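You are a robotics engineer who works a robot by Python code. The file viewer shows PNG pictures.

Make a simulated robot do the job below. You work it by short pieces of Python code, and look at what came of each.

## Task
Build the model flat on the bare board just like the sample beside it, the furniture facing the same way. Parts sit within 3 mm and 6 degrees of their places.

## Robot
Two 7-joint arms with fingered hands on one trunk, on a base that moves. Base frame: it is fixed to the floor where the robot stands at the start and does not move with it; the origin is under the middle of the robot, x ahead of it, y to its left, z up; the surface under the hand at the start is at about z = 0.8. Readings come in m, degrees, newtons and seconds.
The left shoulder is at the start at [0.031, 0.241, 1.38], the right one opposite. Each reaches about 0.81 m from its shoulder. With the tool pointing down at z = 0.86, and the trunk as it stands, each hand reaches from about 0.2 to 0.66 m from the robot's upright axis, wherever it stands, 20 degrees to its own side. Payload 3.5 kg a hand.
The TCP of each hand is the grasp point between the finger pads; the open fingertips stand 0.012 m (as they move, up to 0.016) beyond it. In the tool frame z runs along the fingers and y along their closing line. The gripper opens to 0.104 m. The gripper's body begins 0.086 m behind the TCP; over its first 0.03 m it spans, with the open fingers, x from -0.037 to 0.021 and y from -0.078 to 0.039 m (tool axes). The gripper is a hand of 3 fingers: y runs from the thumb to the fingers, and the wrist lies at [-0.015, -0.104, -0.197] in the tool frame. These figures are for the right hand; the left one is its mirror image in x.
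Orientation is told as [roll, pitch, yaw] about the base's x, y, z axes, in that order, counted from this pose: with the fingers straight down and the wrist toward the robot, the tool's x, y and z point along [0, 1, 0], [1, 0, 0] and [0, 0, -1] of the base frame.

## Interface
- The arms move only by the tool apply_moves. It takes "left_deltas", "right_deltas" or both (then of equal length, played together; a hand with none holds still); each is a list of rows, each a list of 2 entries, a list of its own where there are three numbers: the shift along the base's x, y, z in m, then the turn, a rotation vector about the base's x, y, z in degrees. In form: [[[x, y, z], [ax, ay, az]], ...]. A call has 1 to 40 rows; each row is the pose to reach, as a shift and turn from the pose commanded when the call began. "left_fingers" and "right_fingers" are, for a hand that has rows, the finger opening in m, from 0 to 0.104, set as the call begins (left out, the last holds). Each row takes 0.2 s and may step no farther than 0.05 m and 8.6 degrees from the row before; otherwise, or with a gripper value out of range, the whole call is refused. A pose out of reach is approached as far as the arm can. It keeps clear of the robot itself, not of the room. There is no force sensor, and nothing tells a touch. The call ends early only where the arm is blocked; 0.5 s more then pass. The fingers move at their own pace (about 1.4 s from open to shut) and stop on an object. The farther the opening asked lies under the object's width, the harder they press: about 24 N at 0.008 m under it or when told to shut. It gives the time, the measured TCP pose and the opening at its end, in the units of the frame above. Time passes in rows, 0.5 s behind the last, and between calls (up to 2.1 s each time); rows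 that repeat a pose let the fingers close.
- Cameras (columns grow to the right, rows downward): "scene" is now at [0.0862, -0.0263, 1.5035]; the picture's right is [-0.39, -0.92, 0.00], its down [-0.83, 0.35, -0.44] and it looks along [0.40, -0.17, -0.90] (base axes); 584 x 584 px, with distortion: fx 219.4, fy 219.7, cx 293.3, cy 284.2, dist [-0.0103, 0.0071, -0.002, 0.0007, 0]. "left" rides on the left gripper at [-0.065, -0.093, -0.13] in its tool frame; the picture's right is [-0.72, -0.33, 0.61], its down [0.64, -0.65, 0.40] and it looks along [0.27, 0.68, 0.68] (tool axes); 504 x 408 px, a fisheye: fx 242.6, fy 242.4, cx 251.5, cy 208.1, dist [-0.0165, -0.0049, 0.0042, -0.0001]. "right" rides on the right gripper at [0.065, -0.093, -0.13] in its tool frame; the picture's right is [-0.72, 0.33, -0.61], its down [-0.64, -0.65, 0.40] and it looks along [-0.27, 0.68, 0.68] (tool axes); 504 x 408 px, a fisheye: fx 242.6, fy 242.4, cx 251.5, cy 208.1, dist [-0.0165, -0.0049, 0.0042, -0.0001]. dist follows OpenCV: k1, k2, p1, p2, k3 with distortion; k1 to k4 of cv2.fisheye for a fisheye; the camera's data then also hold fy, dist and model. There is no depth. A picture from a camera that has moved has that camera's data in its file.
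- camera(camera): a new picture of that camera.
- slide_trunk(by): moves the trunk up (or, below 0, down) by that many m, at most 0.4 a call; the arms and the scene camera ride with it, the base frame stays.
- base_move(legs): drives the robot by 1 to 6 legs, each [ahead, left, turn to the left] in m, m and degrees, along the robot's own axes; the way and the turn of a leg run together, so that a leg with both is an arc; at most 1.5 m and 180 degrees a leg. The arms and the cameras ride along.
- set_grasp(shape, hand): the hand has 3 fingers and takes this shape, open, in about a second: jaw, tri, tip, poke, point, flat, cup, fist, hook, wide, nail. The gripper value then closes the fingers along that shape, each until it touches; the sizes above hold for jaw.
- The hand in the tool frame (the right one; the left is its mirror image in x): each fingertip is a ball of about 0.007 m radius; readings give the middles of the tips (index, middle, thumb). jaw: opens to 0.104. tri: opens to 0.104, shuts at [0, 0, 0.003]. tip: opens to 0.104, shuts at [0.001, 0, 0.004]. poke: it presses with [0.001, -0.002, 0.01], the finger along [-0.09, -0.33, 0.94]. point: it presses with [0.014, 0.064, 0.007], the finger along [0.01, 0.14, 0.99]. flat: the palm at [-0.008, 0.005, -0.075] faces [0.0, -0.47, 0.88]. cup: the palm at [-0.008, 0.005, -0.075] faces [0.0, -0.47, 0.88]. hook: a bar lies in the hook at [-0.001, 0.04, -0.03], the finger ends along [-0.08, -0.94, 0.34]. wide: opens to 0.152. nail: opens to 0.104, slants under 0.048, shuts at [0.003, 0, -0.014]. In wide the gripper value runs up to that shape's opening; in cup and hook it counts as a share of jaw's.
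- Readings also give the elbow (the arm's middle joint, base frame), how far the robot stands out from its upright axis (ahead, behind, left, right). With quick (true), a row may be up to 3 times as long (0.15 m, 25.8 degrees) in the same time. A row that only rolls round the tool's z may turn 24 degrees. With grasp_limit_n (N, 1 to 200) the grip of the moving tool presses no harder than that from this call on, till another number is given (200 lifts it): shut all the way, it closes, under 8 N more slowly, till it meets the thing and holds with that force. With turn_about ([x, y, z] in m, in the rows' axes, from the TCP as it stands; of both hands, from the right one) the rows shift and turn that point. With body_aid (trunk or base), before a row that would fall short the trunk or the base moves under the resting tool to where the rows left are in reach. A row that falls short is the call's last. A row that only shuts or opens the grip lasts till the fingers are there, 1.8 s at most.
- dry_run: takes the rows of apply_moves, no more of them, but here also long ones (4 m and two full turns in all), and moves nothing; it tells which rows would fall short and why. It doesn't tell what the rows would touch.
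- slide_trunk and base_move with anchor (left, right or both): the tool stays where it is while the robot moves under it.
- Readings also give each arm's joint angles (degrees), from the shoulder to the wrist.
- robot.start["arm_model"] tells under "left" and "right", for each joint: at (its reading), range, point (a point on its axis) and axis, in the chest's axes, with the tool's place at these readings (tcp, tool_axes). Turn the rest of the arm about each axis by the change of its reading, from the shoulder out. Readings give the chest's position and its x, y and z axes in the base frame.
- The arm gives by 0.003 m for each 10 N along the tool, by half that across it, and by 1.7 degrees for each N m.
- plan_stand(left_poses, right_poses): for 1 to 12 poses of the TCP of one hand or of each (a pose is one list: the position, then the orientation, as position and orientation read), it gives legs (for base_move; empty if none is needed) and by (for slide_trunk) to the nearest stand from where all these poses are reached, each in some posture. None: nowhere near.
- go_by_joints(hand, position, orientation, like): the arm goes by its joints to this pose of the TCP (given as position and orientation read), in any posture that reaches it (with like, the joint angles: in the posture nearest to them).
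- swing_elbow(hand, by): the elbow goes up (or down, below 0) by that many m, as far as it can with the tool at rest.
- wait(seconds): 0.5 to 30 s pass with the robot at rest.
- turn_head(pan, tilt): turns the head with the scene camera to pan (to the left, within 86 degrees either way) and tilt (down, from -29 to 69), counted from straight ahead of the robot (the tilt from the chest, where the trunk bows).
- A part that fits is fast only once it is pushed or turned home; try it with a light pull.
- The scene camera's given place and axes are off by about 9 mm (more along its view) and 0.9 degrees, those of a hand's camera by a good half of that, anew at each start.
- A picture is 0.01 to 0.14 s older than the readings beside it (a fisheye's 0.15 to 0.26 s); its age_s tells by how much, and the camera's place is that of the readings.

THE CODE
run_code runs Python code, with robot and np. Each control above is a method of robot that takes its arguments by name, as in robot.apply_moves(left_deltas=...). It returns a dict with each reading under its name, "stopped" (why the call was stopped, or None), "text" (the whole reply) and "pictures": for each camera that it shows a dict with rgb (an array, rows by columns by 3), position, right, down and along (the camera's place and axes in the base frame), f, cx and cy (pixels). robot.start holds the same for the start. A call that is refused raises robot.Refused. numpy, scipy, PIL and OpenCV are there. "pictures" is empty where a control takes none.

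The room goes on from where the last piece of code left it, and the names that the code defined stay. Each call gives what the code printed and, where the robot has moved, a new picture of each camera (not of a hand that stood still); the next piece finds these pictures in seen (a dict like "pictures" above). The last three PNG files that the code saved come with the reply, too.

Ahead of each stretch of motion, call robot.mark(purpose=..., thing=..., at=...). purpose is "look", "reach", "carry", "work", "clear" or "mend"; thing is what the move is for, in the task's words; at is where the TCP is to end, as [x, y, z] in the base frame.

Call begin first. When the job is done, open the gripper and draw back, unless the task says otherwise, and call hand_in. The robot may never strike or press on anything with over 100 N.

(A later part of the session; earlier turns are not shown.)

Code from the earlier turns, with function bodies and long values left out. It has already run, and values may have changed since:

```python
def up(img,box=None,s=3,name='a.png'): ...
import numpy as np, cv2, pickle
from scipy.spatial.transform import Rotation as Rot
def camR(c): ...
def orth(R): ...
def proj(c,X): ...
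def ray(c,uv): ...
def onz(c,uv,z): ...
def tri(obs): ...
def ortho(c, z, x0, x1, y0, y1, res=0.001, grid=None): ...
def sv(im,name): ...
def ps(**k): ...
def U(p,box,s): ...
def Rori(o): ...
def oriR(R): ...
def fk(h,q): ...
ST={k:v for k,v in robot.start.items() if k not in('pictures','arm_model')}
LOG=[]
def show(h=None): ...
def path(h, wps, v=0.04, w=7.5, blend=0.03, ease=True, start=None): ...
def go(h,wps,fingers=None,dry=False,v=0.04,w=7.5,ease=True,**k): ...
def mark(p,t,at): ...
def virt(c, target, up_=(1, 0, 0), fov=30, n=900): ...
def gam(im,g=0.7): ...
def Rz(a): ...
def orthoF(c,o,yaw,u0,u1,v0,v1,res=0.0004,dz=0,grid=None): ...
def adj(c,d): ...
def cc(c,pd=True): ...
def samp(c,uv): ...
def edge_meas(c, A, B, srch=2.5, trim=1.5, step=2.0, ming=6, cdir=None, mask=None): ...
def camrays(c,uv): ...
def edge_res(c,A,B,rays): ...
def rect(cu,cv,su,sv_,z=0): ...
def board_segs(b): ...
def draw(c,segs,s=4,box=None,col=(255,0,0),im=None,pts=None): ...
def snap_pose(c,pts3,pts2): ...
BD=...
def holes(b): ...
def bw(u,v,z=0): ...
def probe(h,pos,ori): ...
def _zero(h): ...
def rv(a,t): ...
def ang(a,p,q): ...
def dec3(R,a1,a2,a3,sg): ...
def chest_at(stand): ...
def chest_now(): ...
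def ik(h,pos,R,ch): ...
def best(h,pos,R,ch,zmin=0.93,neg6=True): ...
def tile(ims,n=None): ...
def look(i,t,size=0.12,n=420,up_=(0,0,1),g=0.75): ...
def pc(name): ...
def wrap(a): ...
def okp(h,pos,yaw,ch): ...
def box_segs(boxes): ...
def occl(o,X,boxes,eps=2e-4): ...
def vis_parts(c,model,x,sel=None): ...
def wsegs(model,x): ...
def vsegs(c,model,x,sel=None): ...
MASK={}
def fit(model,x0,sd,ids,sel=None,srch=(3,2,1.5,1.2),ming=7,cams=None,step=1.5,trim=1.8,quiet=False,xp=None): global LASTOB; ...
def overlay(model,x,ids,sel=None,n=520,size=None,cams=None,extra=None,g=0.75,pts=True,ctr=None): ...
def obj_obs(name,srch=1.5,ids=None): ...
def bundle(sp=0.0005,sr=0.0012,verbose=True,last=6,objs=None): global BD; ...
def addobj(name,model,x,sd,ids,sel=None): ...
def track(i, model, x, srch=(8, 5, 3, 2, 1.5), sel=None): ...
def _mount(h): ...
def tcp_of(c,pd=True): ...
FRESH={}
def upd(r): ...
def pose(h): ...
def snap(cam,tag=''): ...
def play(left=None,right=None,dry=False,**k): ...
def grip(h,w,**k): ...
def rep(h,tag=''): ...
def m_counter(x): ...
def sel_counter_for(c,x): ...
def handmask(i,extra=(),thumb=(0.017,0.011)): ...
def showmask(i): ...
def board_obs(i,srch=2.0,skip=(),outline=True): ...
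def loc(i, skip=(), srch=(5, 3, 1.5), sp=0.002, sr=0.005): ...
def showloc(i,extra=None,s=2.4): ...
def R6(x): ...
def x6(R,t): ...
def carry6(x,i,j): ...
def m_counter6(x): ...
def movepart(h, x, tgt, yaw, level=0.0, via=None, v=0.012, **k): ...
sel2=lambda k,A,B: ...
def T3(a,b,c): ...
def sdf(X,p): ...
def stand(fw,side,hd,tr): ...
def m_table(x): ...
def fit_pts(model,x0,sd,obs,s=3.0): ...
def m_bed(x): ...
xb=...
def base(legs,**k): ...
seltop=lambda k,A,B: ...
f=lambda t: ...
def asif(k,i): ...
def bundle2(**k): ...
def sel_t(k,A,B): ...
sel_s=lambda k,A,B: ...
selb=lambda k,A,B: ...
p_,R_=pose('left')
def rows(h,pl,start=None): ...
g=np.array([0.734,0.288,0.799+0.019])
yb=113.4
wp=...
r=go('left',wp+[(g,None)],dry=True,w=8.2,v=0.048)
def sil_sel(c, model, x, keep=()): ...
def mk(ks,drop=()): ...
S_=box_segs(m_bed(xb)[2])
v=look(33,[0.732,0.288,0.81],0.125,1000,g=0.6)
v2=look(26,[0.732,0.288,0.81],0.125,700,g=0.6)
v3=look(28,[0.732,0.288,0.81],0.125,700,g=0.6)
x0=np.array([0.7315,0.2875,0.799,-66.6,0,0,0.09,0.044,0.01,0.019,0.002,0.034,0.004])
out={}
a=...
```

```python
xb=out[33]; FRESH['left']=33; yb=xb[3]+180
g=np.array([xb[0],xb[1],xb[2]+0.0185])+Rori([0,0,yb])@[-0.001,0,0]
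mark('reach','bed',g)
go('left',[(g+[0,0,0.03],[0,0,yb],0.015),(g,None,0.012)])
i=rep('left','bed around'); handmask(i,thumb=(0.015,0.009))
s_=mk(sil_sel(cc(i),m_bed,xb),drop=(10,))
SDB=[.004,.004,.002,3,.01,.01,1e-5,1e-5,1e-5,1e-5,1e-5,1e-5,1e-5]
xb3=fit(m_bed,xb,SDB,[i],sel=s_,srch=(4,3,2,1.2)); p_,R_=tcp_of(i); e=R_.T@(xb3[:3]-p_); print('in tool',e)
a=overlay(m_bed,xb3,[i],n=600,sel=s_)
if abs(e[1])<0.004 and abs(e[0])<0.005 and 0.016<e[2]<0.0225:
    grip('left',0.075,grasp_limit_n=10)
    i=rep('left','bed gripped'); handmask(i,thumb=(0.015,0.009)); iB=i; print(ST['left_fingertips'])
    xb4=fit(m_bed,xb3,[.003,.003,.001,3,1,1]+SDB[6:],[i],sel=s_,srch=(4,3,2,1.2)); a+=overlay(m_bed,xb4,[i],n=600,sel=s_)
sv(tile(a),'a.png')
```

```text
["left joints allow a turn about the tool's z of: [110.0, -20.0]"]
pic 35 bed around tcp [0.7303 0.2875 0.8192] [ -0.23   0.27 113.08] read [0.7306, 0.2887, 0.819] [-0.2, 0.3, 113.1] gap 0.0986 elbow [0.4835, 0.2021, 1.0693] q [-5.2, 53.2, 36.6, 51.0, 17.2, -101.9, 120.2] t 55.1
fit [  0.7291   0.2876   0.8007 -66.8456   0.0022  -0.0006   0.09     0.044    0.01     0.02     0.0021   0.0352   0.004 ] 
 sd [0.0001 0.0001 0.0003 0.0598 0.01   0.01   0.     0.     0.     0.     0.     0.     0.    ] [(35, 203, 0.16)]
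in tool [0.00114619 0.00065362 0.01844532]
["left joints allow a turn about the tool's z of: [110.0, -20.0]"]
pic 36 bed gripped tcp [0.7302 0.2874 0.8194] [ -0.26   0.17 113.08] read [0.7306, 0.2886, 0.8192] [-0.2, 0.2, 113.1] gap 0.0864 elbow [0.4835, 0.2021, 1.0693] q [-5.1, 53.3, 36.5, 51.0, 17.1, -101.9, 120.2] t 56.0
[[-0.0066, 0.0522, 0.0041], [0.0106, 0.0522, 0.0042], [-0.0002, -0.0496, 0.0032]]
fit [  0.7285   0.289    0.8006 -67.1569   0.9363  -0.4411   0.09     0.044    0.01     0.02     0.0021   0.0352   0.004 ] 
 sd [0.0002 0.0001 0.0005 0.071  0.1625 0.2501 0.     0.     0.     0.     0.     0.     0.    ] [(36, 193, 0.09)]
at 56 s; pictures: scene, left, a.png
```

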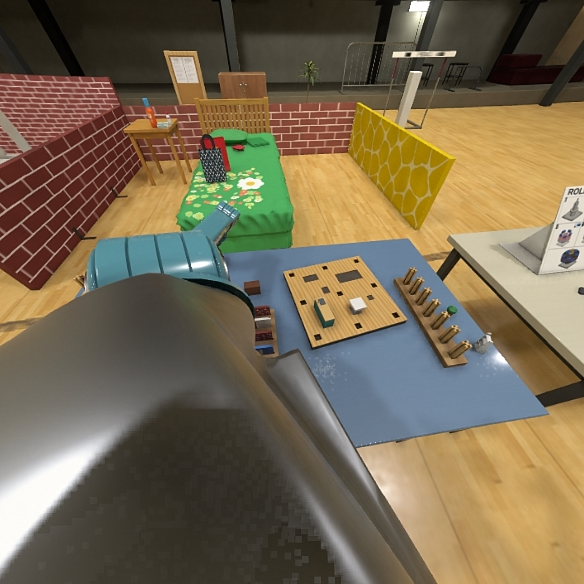

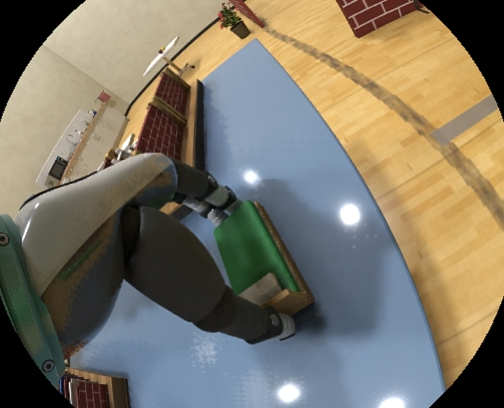

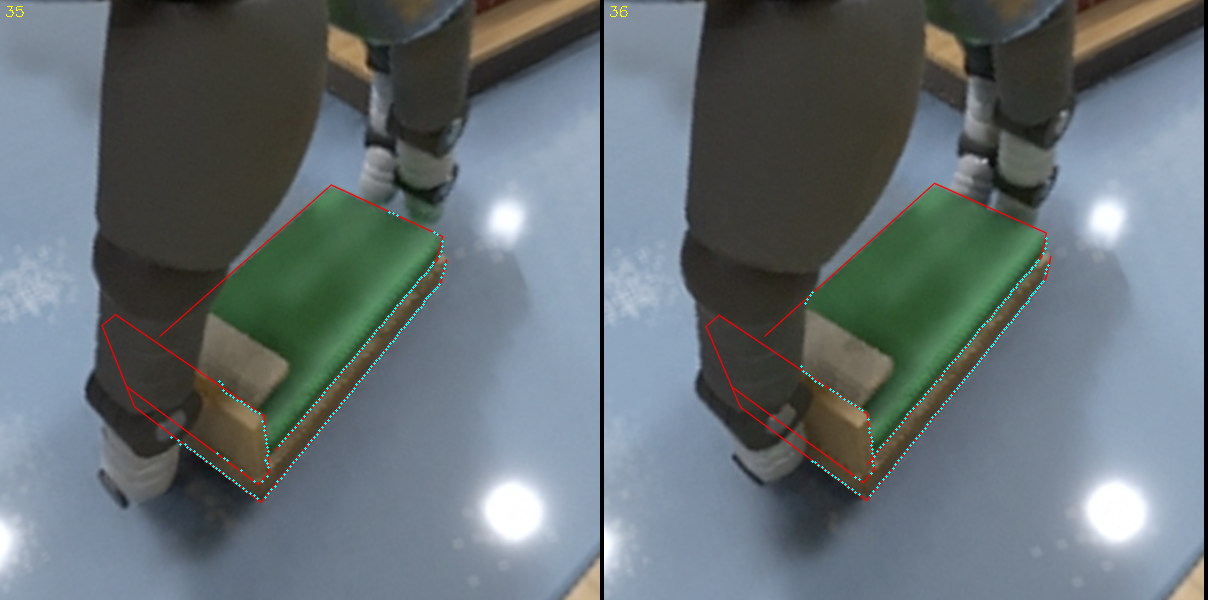

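```python
def carry_to(h,x,t,yaw,vias,hover=0.008,w=8.2,v=0.045,up0=0.035,top=0.035):
    p_,R_=pose(h); D=Rz(yaw-x[3]); f=lambda t:np.array(t)+D@(p_-x[:3])
    wp=[(p_+[0,0,up0],None,0.022)]+list(vias)+[(f(t+[0,0,top]),D@R_),(f(t+[0,0,hover]),None,0.02)]
    r=go(h,wp+[(f(t-[0,0,0.003]),None)],dry=True,w=w,v=v)
    if not r['text'].startswith('every'): return False
    go(h,wp,w=w,v=v); return True
t=pc('bed'); mark('carry','bed',t+[0,0,0.016])
ok=carry_to('left',xb4,t,BD[3]+90,[([0.725,0.21,0.90],[0,0,85]),([0.715,0.05,0.91],[0,0,25]),([0.70,-0.14,0.895],[0,0,-40])])
if ok:
    i=rep('left','bed over pocket'); handmask(i,thumb=(0.015,0.009)); loc(i,skip=(10,12,13))
    xa=carry6(xb4,iB,i); print(xa[:6].round(4))
    xb5=fit(m_bed,xa,[.001,.001,.001,1,1,1]+SDB[6:],[i],sel=s_,srch=(1.5,1.2)); print(t,BD[3]+90)
    sv(overlay(m_bed,xb5,[i],n=900,sel=s_,extra=board_segs(BD)[40:44])[0],'a.png'); sv(showloc(i),'c.png')
```

```text
DRY: every row is in reach
["left joints allow a turn about the tool's z of: [50.0, -140.0]"]
pic 37 bed over pocket tcp [ 0.6983 -0.2282  0.8466] [ -0.21  -0.11 -70.62] read [0.698, -0.2296, 0.8464] [-0.1, 0.0, -70.6] gap 0.0851 elbow [0.5237, 0.1057, 1.0802] q [29.4, 54.6, -24.1, 75.0, 65.5, -49.1, -12.4] t 61.9
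loc 37 n 265 med 0.12 out 0 tcp [ 0.6975 -0.2288  0.8472] [ -0.21   0.05 -70.71] vs given [-0.8 -0.6  0.5] [-0.    0.16 -0.09]
[  0.6991  -0.2305   0.8284 109.0521  -1.0024   0.4213]
fit [  0.6991  -0.2304   0.828  108.8437  -0.5345   0.9988   0.09     0.044    0.01     0.02     0.0021   0.0352   0.004 ] 
 sd [0.0002 0.0001 0.0004 0.0675 0.1485 0.2445 0.     0.     0.     0.     0.     0.     0.    ] [(37, 201, 0.09)]
[ 0.69752105 -0.23010371  0.82078697] 109.09604703342943
at 62 s; pictures: scene, left, a.png, c.png
```

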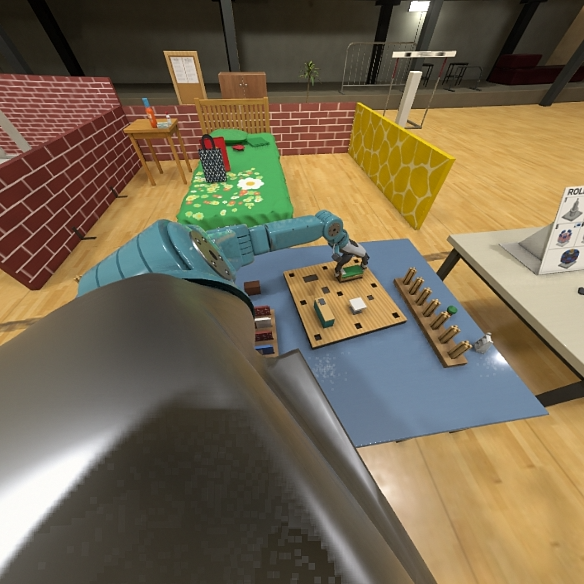

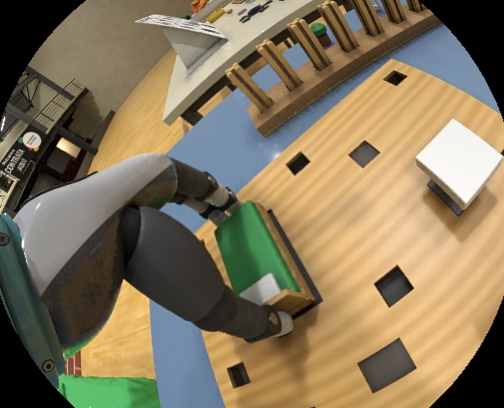

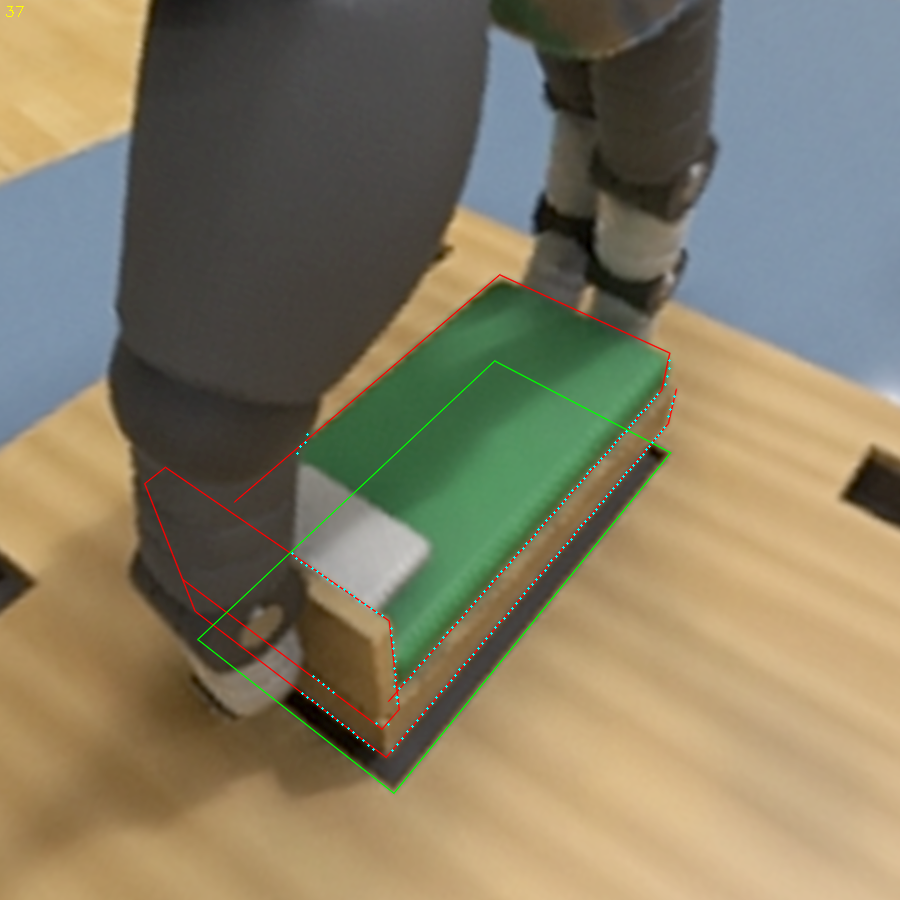

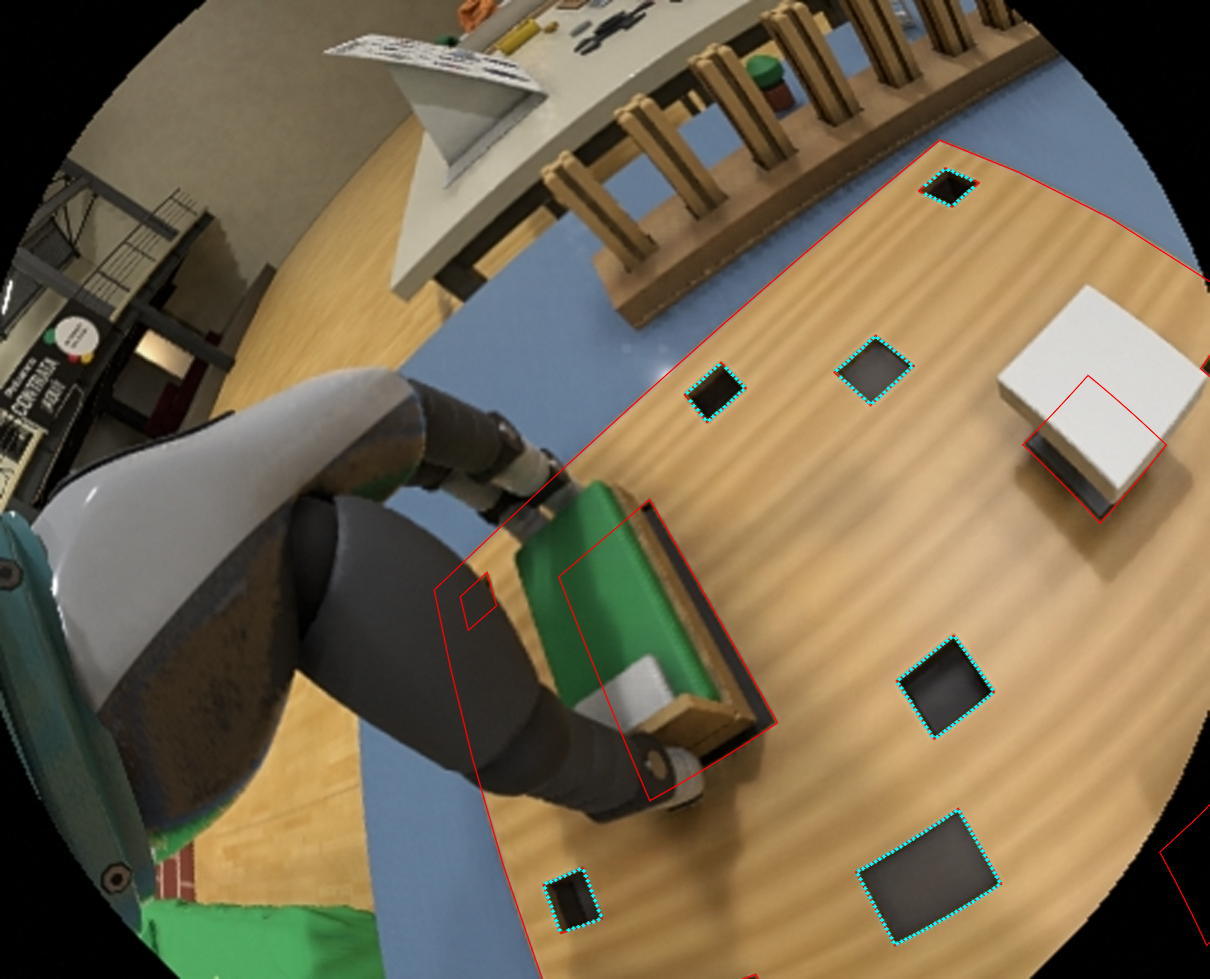

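```python
def remeasure(h,tag,model,x,i0,sd,sel,skip,mask=None,srch=(1.5,1.2),**mk_):
    i=rep(h,tag)
    if mask is None: handmask(i,**mk_)
    else: MASK[i]=mask
    loc(i,skip=skip); xa=carry6(x,i0,i); print(' carried',xa[:6].round(4))
    xf=fit(model,xa,sd,[i],sel=sel,srch=srch,quiet=True); print(' fitted ',xf[:6].round(4)); return i,xf
def err(x,t,yaw): e=Rz(-BD[3])@(x[:3]-t); print(' error u,v,z mm',(e*1000).round(2),'yaw %.2f'%wrap(x[3]-yaw),'tilt',x[4:6].round(2)); return e
sdh=[.001,.001,.0007,1,1,1]+SDB[6:]
movepart('left',xb5,t+[0,0,0.0015],BD[3]+90,level=0.5,v=0.004,ease=False)
i,xb6=remeasure('left','bed at rim',m_bed,xb5,37,sdh,s_,(10,12,13),thumb=(0.015,0.009)); e=err(xb6,t,BD[3]+90)
a=overlay(m_bed,xb6,[i],n=650,sel=s_,extra=board_segs(BD)[40:44])
if np.abs(e[:2]).max()<0.0007:
    movepart('left',xb6,t+[0,0,-0.0035],BD[3]+90,v=0.003,ease=False)
    i,xb7=remeasure('left','bed in',m_bed,xb6,i,sdh,lambda k,A,B:s_(k,A,B) and max(A[2],B[2])>0.001,(10,12,13),thumb=(0.015,0.009)); e=err(xb7,t,BD[3]+90)
    a+=overlay(m_bed,xb7,[i],n=650,sel=s_,extra=board_segs(BD)[40:44])
sv(tile(a),'a.png')
```

```text
["left joints allow a turn about the tool's z of: [50.0, -140.0]"]
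pic 38 bed at rim tcp [ 0.6963 -0.2262  0.839 ] [  0.55   0.34 -70.62] read [0.696, -0.229, 0.8409] [0.6, 0.4, -70.5] gap 0.0846 elbow [0.5236, 0.107, 1.0812] q [28.9, 54.3, -24.5, 75.3, 64.1, -48.7, -11.5] t 62.8
loc 38 n 272 med 0.13 out 0 tcp [ 0.6958 -0.228   0.841 ] [  0.47   0.38 -70.63] vs given [-0.5 -1.8  2. ] [-0.08  0.04 -0.01]
 carried [  0.6975  -0.2296   0.8218 108.9166   0.       0.4678]
 fitted  [  0.697   -0.2288   0.8222 109.4014   0.611    0.3317]
 error u,v,z mm [-0.05  1.42  1.43] yaw 0.31 tilt [0.61 0.33]
at 63 s; pictures: scene, left, a.png
```

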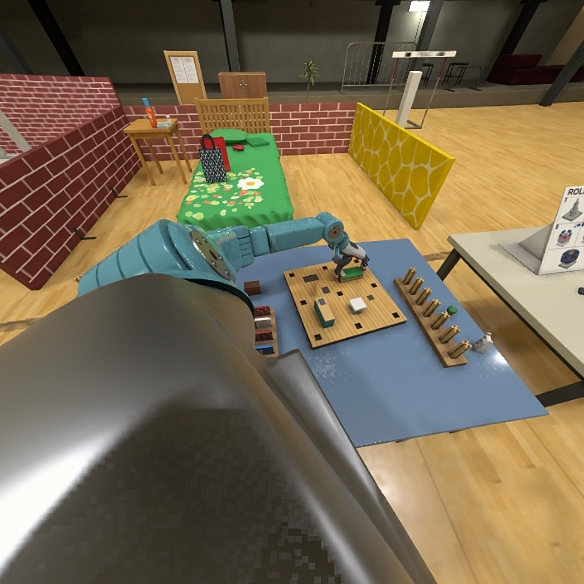

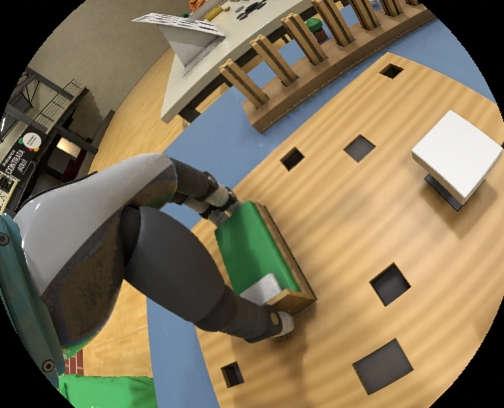

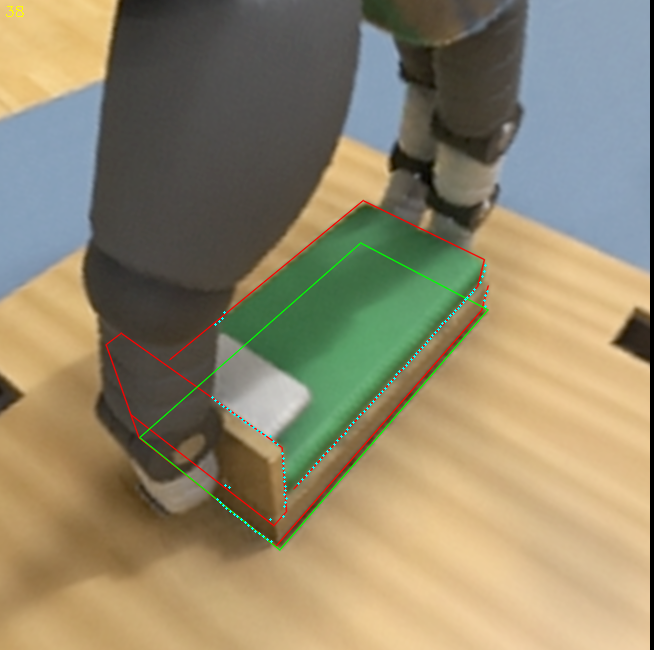

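```python
su=lambda k,A,B:s_(k,A,B) and min(A[2],B[2])>0.011 or (s_(k,A,B) and k>=12 and k not in (27,))
xa=carry6(xb5,37,38)
y37=fit(m_bed,xb5,[.001,.001,.0003,0.5,.3,.3]+SDB[6:],[37],sel=su,srch=(1.2,))
y38=fit(m_bed,xa,[.001,.001,.0003,0.5,.3,.3]+SDB[6:],[38],sel=su,srch=(1.2,))
print((y37-xb5)[:6].round(4),(y38-xa)[:6].round(4))
ctr=t+Rz(BD[3])@[-0.015,0.04,0.005]
sv(tile([look(38,ctr,0.05,600,g=0.6)['rgb']]+overlay(m_bed,xa,[38],n=600,size=0.05,ctr=ctr,pts=False,extra=board_segs(BD)[40:44])),'a.png')
d=np.clip(np.abs(LOG[37]['rgb'].astype(int)-LOG[38]['rgb']).max(2)*4,0,255).astype(np.uint8); up(np.stack([d]*3,2),(190,180,340,350),5,'b.png')
```

```text
fit [  0.6992  -0.2306   0.828  108.7987  -0.6317   0.869    0.09     0.044    0.01     0.02     0.0021   0.0352   0.004 ] 
 sd [0.0002 0.0002 0.0003 0.1175 0.2434 0.2528 0.     0.     0.     0.     0.     0.     0.    ] [(37, 106, 0.11)]
fit [  0.6974  -0.2296   0.8218 109.1013  -0.1466   0.3218   0.09     0.044    0.01     0.02     0.0021   0.0352   0.004 ] 
 sd [0.0002 0.0002 0.0003 0.1192 0.247  0.2467 0.     0.     0.     0.     0.     0.     0.    ] [(38, 107, 0.1)]
[ 0.0001 -0.0001  0.     -0.045  -0.0972 -0.1297] [-0.0001 -0.     -0.      0.1847 -0.1466 -0.146 ]
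at 63 s; pictures: a.png, b.png
```

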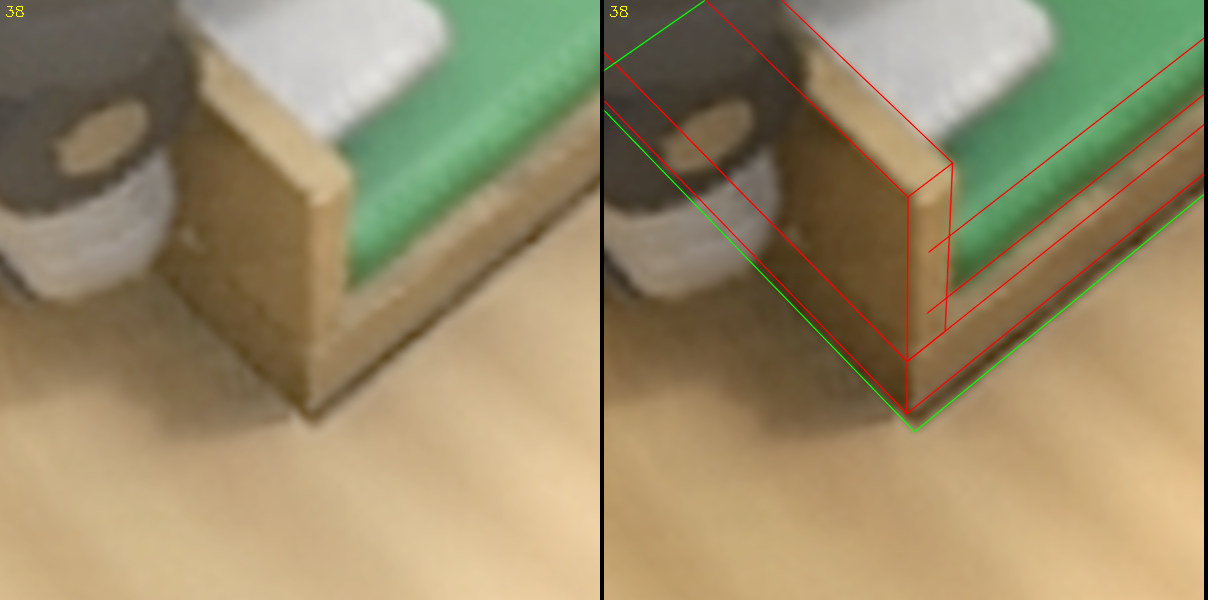

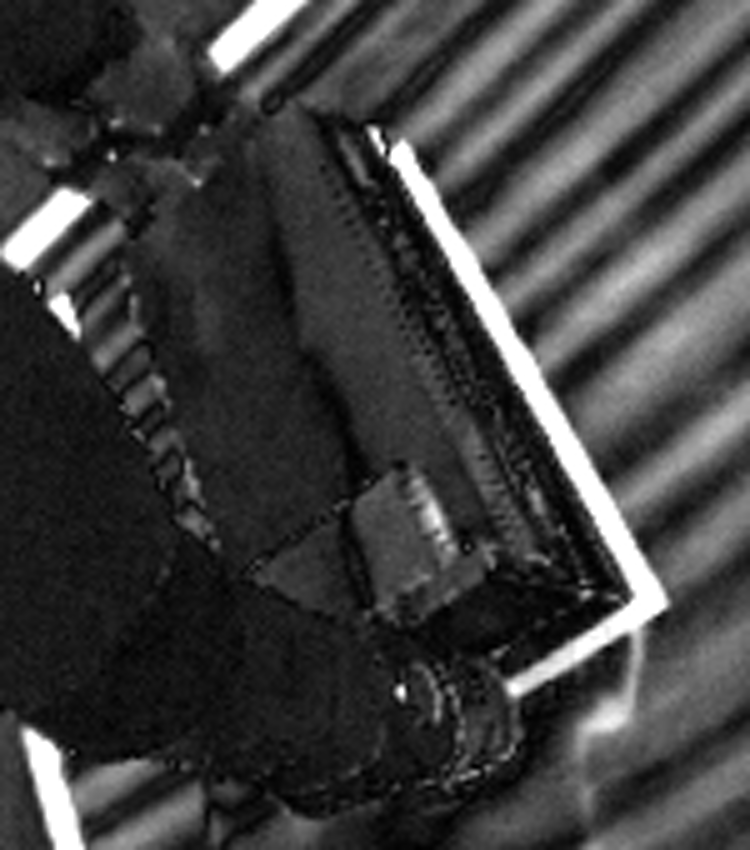

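```python
tv=t+Rz(BD[3])@[0,-0.0003,0]
movepart('left',xa,tv+[0,0,-0.0035],BD[3]+90,via=[tv+[0,0,0.0005]],v=0.002,ease=False)
i,xb7=remeasure('left','bed in',m_bed,xa,38,[.001,.001,.0005,0.5,.5,.5]+SDB[6:],su,(10,12,13),thumb=(0.015,0.009)); e=err(xb7,t,BD[3]+90)
sv(tile([look(i,t+[0,0,0.01],0.12,650,g=0.6)['rgb']]+overlay(m_bed,xb7,[i],n=650,sel=s_,extra=board_segs(BD)[40:44])),'a.png')
def m_box(x): return R6(x),np.array(x[:3]),[([-x[6]/2,-x[7]/2,0],[x[6]/2,x[7]/2,x[8]])]
xk=np.array([0.628,0.113,0.80,10,0,0,0.028,0.052,0.04])
xk=fit(m_box,xk,[.005,.005,.002,5,.01,.01,.0005,.0005,.005],[13,17,8,1],srch=(3,2,1.5))
sv(tile(overlay(m_box,xk,[13,17,8,1],n=400)),'b.png')
```

```text
["left joints allow a turn about the tool's z of: [50.0, -130.0]"]
pic 39 bed in tcp [ 0.6964 -0.2295  0.8366] [  0.53   0.23 -70.2 ] read [0.6975, -0.2292, 0.8382] [0.7, 0.2, -70.0] gap 0.0844 elbow [0.5212, 0.1043, 1.0788] q [29.0, 53.8, -24.6, 74.8, 63.4, -48.2, -11.1] t 63.6
loc 39 n 279 med 0.13 out 0 tcp [ 0.6961 -0.2291  0.8378] [  0.52   0.36 -70.14] vs given [-0.3  0.3  1.2] [-0.    0.13  0.06]
 carried [  0.6979  -0.2306   0.8186 109.4101   0.0028   0.4073]
 fitted  [  0.6976  -0.2306   0.8189 109.5282  -0.2113   0.2094]
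 error u,v,z mm [-0.06 -0.5  -1.9 ] yaw 0.43 tilt [-0.21  0.21]
fit [ 0.6265  0.1077  0.7997 12.3386  0.0002 -0.0006  0.0279  0.0514  0.0403] 
 sd [0.0002 0.0002 0.0003 0.3553 0.01   0.01   0.0002 0.0002 0.0002] [(13, 110, 0.09), (17, 78, 0.1), (8, 72, 0.47), (1, 66, 0.09)]
at 64 s; pictures: scene, a.png, b.png
```

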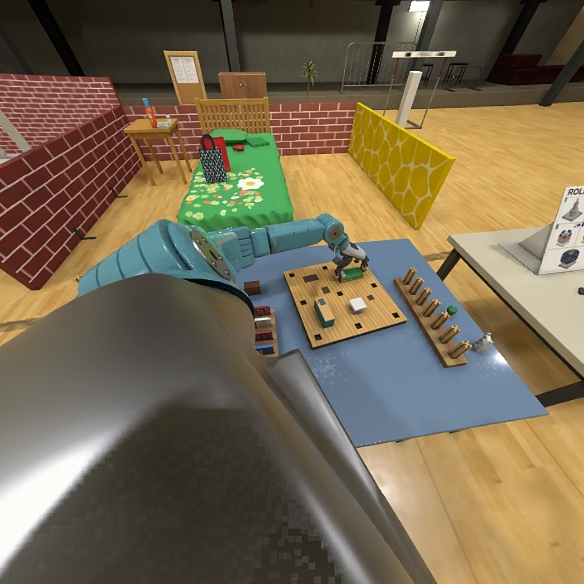

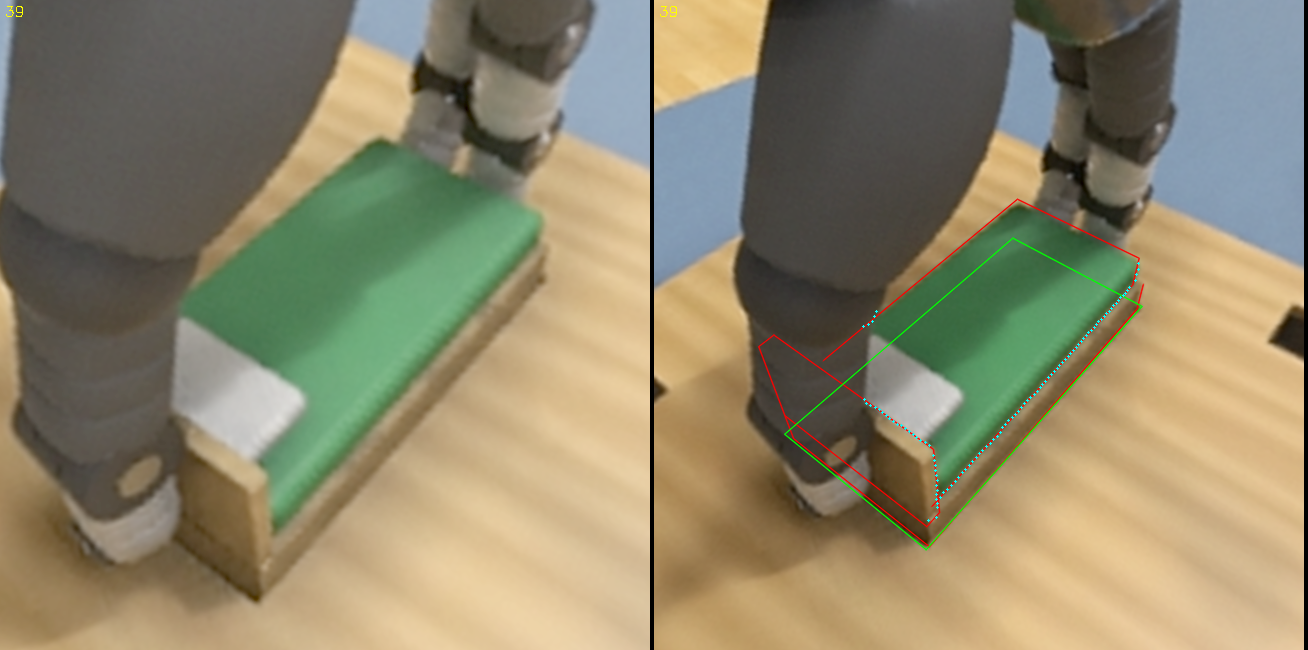

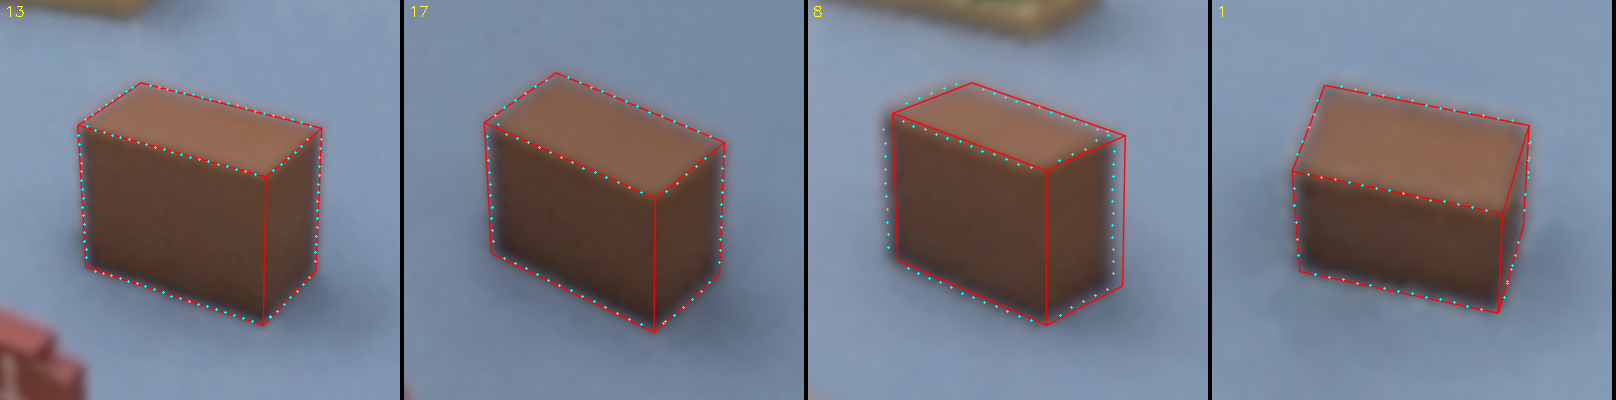

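```python
p_,R_=pose('left'); yk=xk[3]+90
g=np.array([xk[0],xk[1],xk[2]+0.031])+Rori([0,0,yk])@[-0.001,0,0]
wp=[(p_+[0,0,0.04],None,0.025),([0.70,-0.14,0.91],[0,0,-35]),([0.69,0.0,0.92],[0,0,35]),(g+[0,0,0.07],[0,0,yk]),(g+[0,0,0.035],None,0.025)]
r=go('left',wp+[(g,None)],dry=True,w=8.2,v=0.048)
print([ (round(best('left',p1,R1,chest_now())[0]),round(best('left',p1,R1,chest_now())[1],2)) for p1,R1 in path('left',wp+[(g,None)],w=8.2,v=0.048)[::3]])
if r['text'].startswith('every'):
    mark('clear','bed',p_+[0,0,0.04])
    grip('left',0.104)
    mark('reach','cabinet',g)
    go('left',wp[:1],w=8.2,v=0.048) if False else None
    go('left',wp,w=8.2,v=0.048)
    i=rep('left','cabinet hover'); handmask(i); s=snap('scene','cabinet hover')
    xk2=fit(m_box,xk,[.005,.005,.002,5,.01,.01,.0002,.0002,.0005],[i],srch=(4,3,2,1.5))
    sv(tile(overlay(m_box,xk2,[i],n=650,size=0.1)+[look(i,xk2[:3]+[0,0,0.02],0.1,650,g=0.5)['rgb']]),'a.png')
```

```text
DRY: every row is in reach
[(67, np.float64(0.49)), (51, np.float64(0.44)), (38, np.float64(0.4)), (32, np.float64(0.37)), (30, np.float64(0.37)), (32, np.float64(0.37)), (21, np.float64(0.38)), (24, np.float64(0.39)), (26, np.float64(0.42))]
["left joints allow a turn about the tool's z of: [50.0, -130.0]"]
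["left joints allow a turn about the tool's z of: [330.0, 0.0]"]
pic 40 cabinet hover tcp [0.6289 0.1097 0.8644] [ -0.34  -0.23 102.18] read [0.6293, 0.1097, 0.8636] [-0.5, -0.2, 102.2] gap 0.098 elbow [0.518, 0.229, 1.1757] q [-31.3, 77.5, 12.1, 101.0, 68.6, -104.1, 171.9] t 74.6
fit [ 0.6248  0.1085  0.8015 12.1492 -0.0013  0.0002  0.0277  0.0515  0.0408] 
 sd [0.0003 0.0002 0.0007 0.1403 0.01   0.01   0.0001 0.0002 0.0003] [(40, 202, 0.17)]
at 76 s; pictures: scene, left, a.png
```

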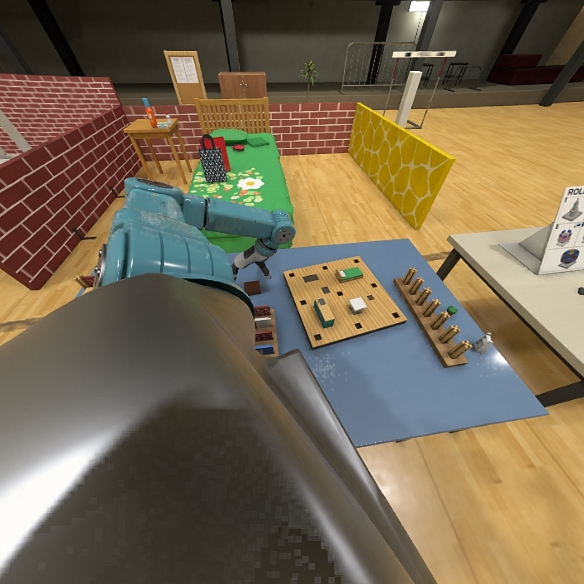

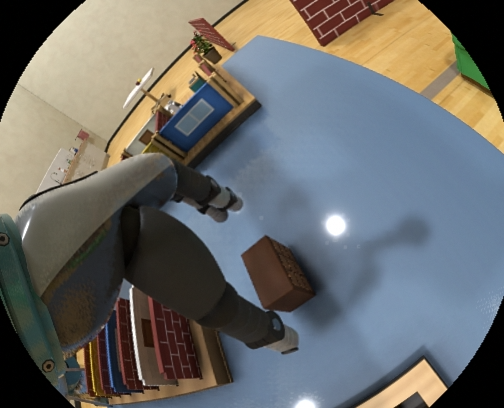

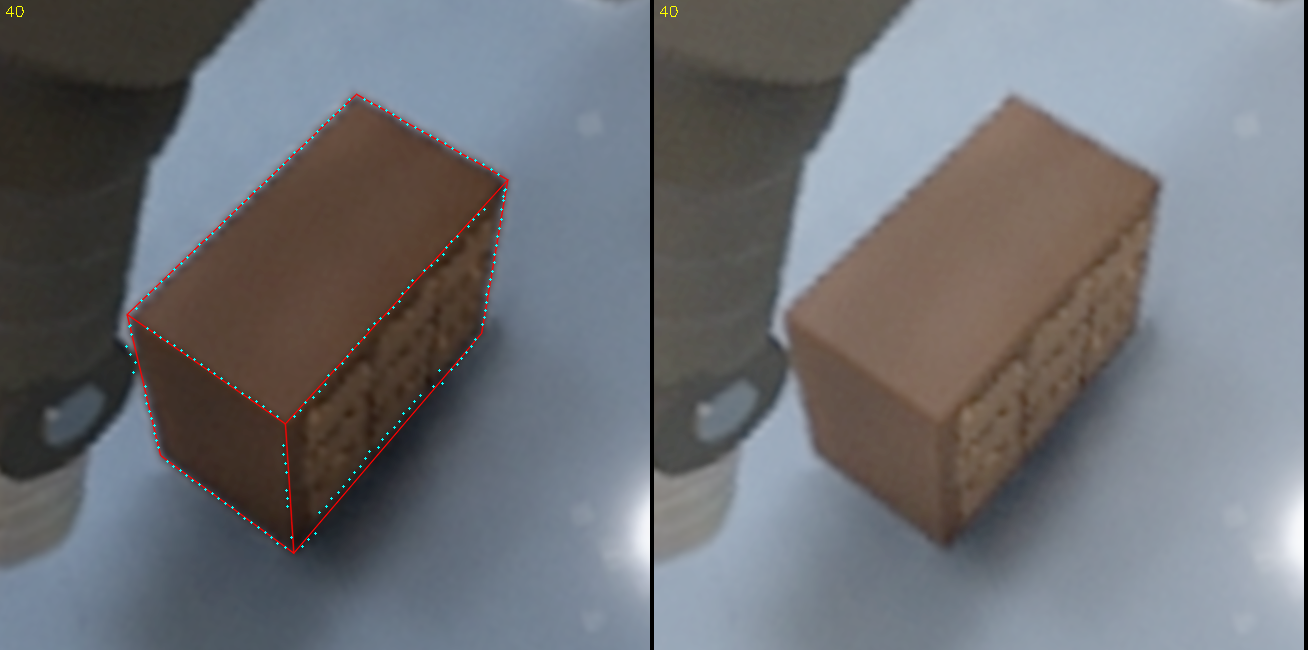

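```python
yk=xk2[3]+90
g=np.array([xk2[0],xk2[1],xk2[2]+0.031])+Rori([0,0,yk])@[-0.001,0,0]; print(g)
def branch(h,pos,R,n=9):
    d,Q,m,E=ik(h,pos,R,chest_now()); q0=np.array(ST[h+'_joint angles']); D=np.abs(Q-q0).sum(1); j=np.argmin(D); b=j//90
    for k in range(-n,n+1,2): jj=b*90+(j+k)%90; print(Q[jj].round(0),round(m[jj]),E[jj].round(3))
branch('left',g,Rori([0,0,yk]))
r=go('left',[(g+[0,0,0.02],[0,0,yk],0.015),(g,None,0.012)],dry=True)
```

```text
[0.625791   0.10868052 0.83254651]
[ -13.   50.   16.   97.   37. -122.  153.] -7 [0.457 0.22  1.055]
[ -15.   56.   13.   97.   44. -118.  159.] -3 [0.472 0.227 1.077]
[ -18.   62.    9.   97.   51. -114.  164.] 1 [0.486 0.231 1.101]
[ -19.   67.    5.   97.   58. -109.  167.] 5 [0.5   0.23  1.125]
[ -20.   73.    0.   97.   64. -103.  171.] 1 [0.513 0.226 1.149]
[-19.  79.  -6.  97.  69. -98. 173.] -1 [0.525 0.219 1.172]
[ -9.  85. -21.  97.  75. -92. 175.] -3 [0.536 0.207 1.195]
[  76.   88. -112.   97.   80.  -86.  176.] -4 [0.545 0.193 1.216]
[ 124.   83. -165.   97.   84.  -79.  177.] -18 [0.553 0.175 1.236]
[ 129.   77. -176.   97.   89.  -73.  178.] -29 [0.56  0.154 1.254]
DRY: every row is in reach
at 78 s; pictures: scene
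```

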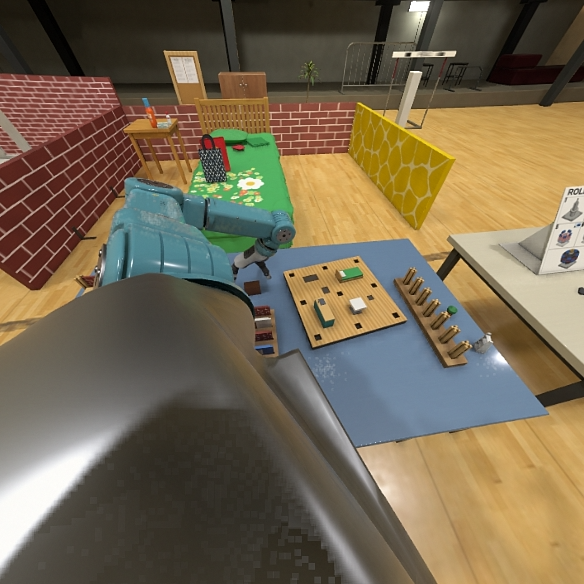

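```python
i=rep('left','cabinet hover2'); handmask(i)
SDK=[.005,.005,.002,5,.01,.01,1e-5,1e-5,1e-5]; xk2[6:]=[0.028,0.052,0.0405]
sk=mk(sil_sel(cc(i),m_box,xk2))
xk2=fit(m_box,xk2,SDK,[i],sel=sk,srch=(4,3,2,1.5))
yk=xk2[3]+90; g=np.array([xk2[0],xk2[1],xk2[2]+0.031])+Rori([0,0,yk])@[-0.001,0,0]
mark('reach','cabinet',g)
go('left',[(g+[0,0,0.02],[0,0,yk],0.012),(g,None,0.01)],fingers=0.075)
i=rep('left','cabinet around'); handmask(i,thumb=(0.015,0.009))
xk3=fit(m_box,xk2,SDK,[i],sel=sk,srch=(4,3,2,1.2)); p_,R_=tcp_of(i); e=R_.T@(xk3[:3]-p_); print('in tool',e)
a=overlay(m_box,xk3,[i],n=600,sel=sk,size=0.11)
if abs(e[1])<0.004 and -0.002<e[0]<0.005 and 0.022<e[2]<0.036:
    grip('left',0.04,grasp_limit_n=10)
    i=rep('left','cabinet gripped'); handmask(i,thumb=(0.015,0.009)); iK=i; print(ST['left_fingertips'])
    xk4=fit(m_box,xk3,[.003,.003,.001,3,1,1]+SDK[6:],[i],sel=sk,srch=(4,3,2,1.2)); a+=overlay(m_box,xk4,[i],n=600,sel=sk,size=0.11)
sv(tile(a),'a.png')
```

```text
pic 42 cabinet hover2 tcp [0.6289 0.1096 0.8644] [ -0.32  -0.22 102.16] read [0.6293, 0.1097, 0.8636] [-0.5, -0.2, 102.2] gap 0.098 elbow [0.518, 0.229, 1.1757] q [-31.3, 77.5, 12.1, 101.0, 68.6, -104.1, 171.9] t 74.6
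fit [ 0.6246  0.1087  0.8008 12.432  -0.0014  0.0003  0.028   0.052   0.0405] 
 sd [0.0001 0.0001 0.0002 0.1801 0.01   0.01   0.     0.     0.    ] [(42, 138, 0.11)]
["left joints allow a turn about the tool's z of: [130.0, -10.0]"]
pic 43 cabinet around tcp [0.6241 0.1074 0.8313] [  0.38   0.2  102.68] read [0.6251, 0.1068, 0.8319] [0.3, 0.2, 102.6] gap 0.0745 elbow [0.5154, 0.2222, 1.1556] q [-19.9, 74.9, -1.5, 97.3, 66.2, -101.4, 171.6] t 82.1
fit [ 0.6245  0.1085  0.8001 12.7191 -0.0015  0.0002  0.028   0.052   0.0405] 
 sd [0.0002 0.0002 0.0005 0.2422 0.01   0.01   0.     0.     0.    ] [(43, 77, 0.09)]
in tool [-0.00075506  0.00106363  0.03117621]
["left joints allow a turn about the tool's z of: [130.0, -10.0]"]
pic 44 cabinet gripped tcp [0.6244 0.1075 0.8314] [  0.34   0.21 102.64] read [0.6253, 0.1069, 0.832] [0.3, 0.2, 102.6] gap 0.0476 elbow [0.5154, 0.2222, 1.1556] q [-20.0, 75.0, -1.5, 97.3, 66.2, -101.3, 171.7] t 83.2
[[-0.0059, 0.0305, 0.0044], [0.011, 0.0302, 0.0039], [-0.0005, -0.0327, 0.0034]]
fit [ 0.6249  0.1067  0.7999 13.5024 -0.1879 -0.2089  0.028   0.052   0.0405] 
 sd [0.0004 0.0003 0.0008 0.3209 0.759  0.5967 0.     0.     0.    ] [(44, 58, 0.09)]
at 83 s; pictures: scene, left, a.png
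```

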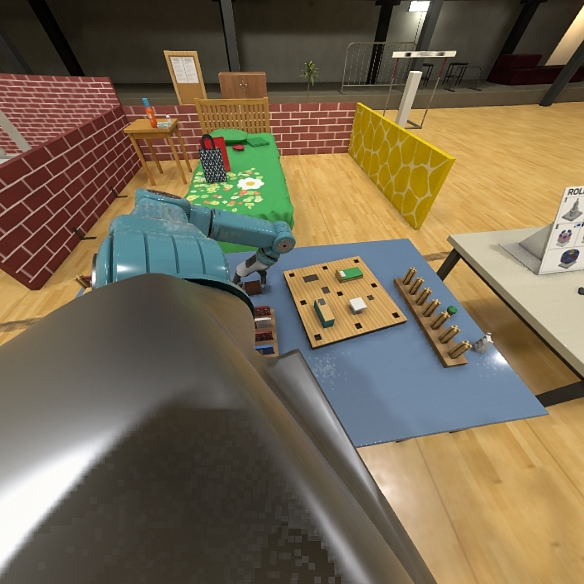

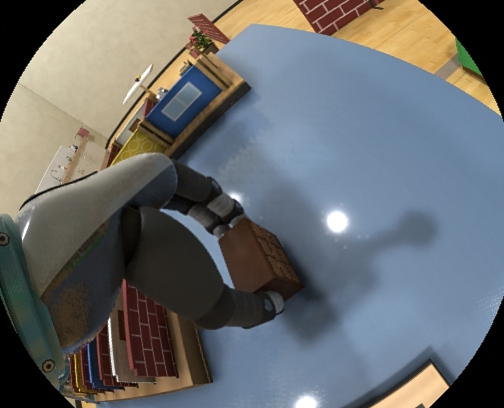

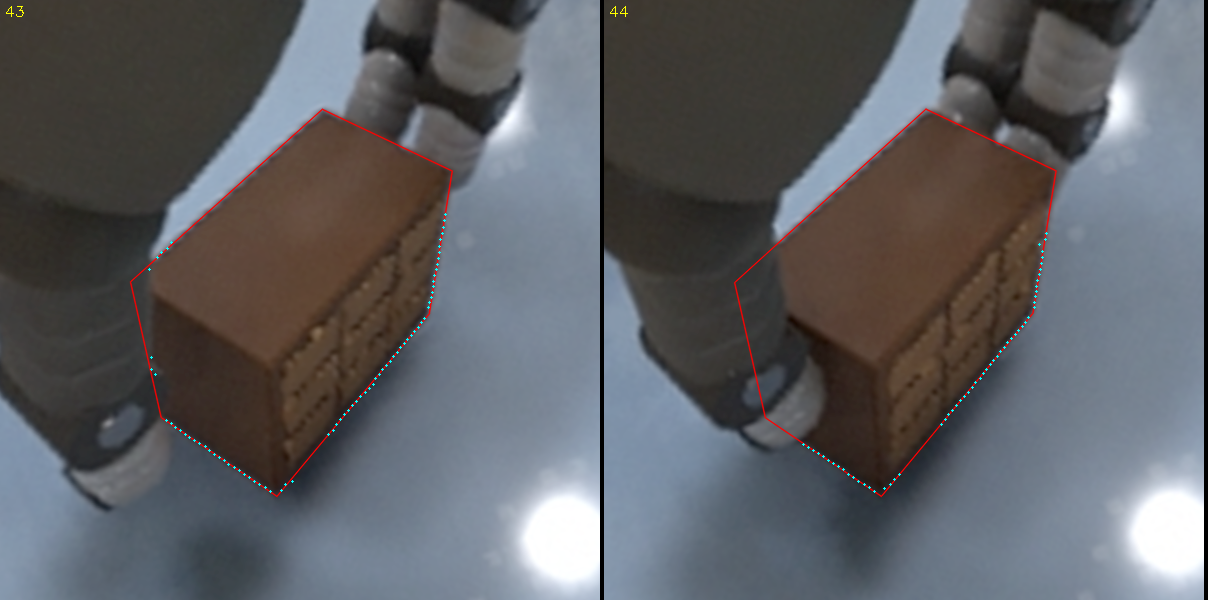

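```python
def handmask2(i,thr=24,grow=2):
    m=handmask(i); im=cv2.GaussianBlur(LOG[i]['rgb'],(0,0),0.8).astype(int); ch=im.max(2)-im.min(2)
    g=((ch<thr)&(m>0)).astype(np.uint8); g=cv2.morphologyEx(g,cv2.MORPH_OPEN,np.ones((3,3),np.uint8)); g=cv2.morphologyEx(g,cv2.MORPH_CLOSE,np.ones((5,5),np.uint8))
    g=cv2.dilate(g,cv2.getStructuringElement(cv2.MORPH_ELLIPSE,(2*grow+1,2*grow+1))); MASK[i]=g|cv2.erode(m,np.ones((31,31),np.uint8)); return MASK[i]
t=pc('cabinet'); mark('carry','cabinet',t+[0,0,0.029])
ok=carry_to('left',xk4,t,BD[3]+180,[([0.665,0.08,0.885],[0,0,65]),([0.69,0.0,0.895],[0,0,5])],up0=0.025)
if ok:
    i=rep('left','cabinet over pocket'); handmask(i,thumb=(0.015,0.009)); loc(i,skip=(9,10,12,13))
    xa=carry6(xk4,iK,i); print(xa[:6].round(4)); handmask2(i)
    xk5=fit(m_box,xa,[.001,.001,.001,1,1,1]+SDK[6:],[i],sel=sk,srch=(1.5,1.2)); err(xk5,t,BD[3]+180)
    sv(overlay(m_box,xk5,[i],n=900,size=0.1,extra=board_segs(BD)[36:40])[0],'a.png'); sv(showloc(i),'c.png')
```

```text
DRY: every row is in reach
["left joints allow a turn about the tool's z of: [0.0, 0.0]"]
pic 45 cabinet over pocket tcp [ 0.6813 -0.0917  0.8609] [  0.15   0.08 -71.83] read [0.6832, -0.0921, 0.8618] [0.2, 0.1, -71.9] gap 0.0464 elbow [0.54, 0.2097, 1.2107] q [-43.8, 87.7, 16.1, 94.3, 97.3, -20.4, -17.1] t 88.5
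loc 45 n 232 med 0.09 out 0 tcp [ 0.6808 -0.093   0.8645] [  0.23   0.   -72.  ] vs given [-0.5 -1.3  3.6] [ 0.09 -0.08 -0.17]
[   0.6802   -0.0924    0.833  -161.1426   -0.0631    0.2587]
fit [   0.6812   -0.0923    0.8334 -162.4153   -0.3623   -2.5549    0.028     0.052     0.0405] 
 sd [0.0002 0.0002 0.0003 0.3477 0.6507 0.361  0.     0.     0.    ] [(45, 98, 0.2)]
 error u,v,z mm [-0.34  0.52 12.61] yaw -1.51 tilt [-0.36 -2.55]
at 89 s; pictures: scene, left, a.png, c.png
```

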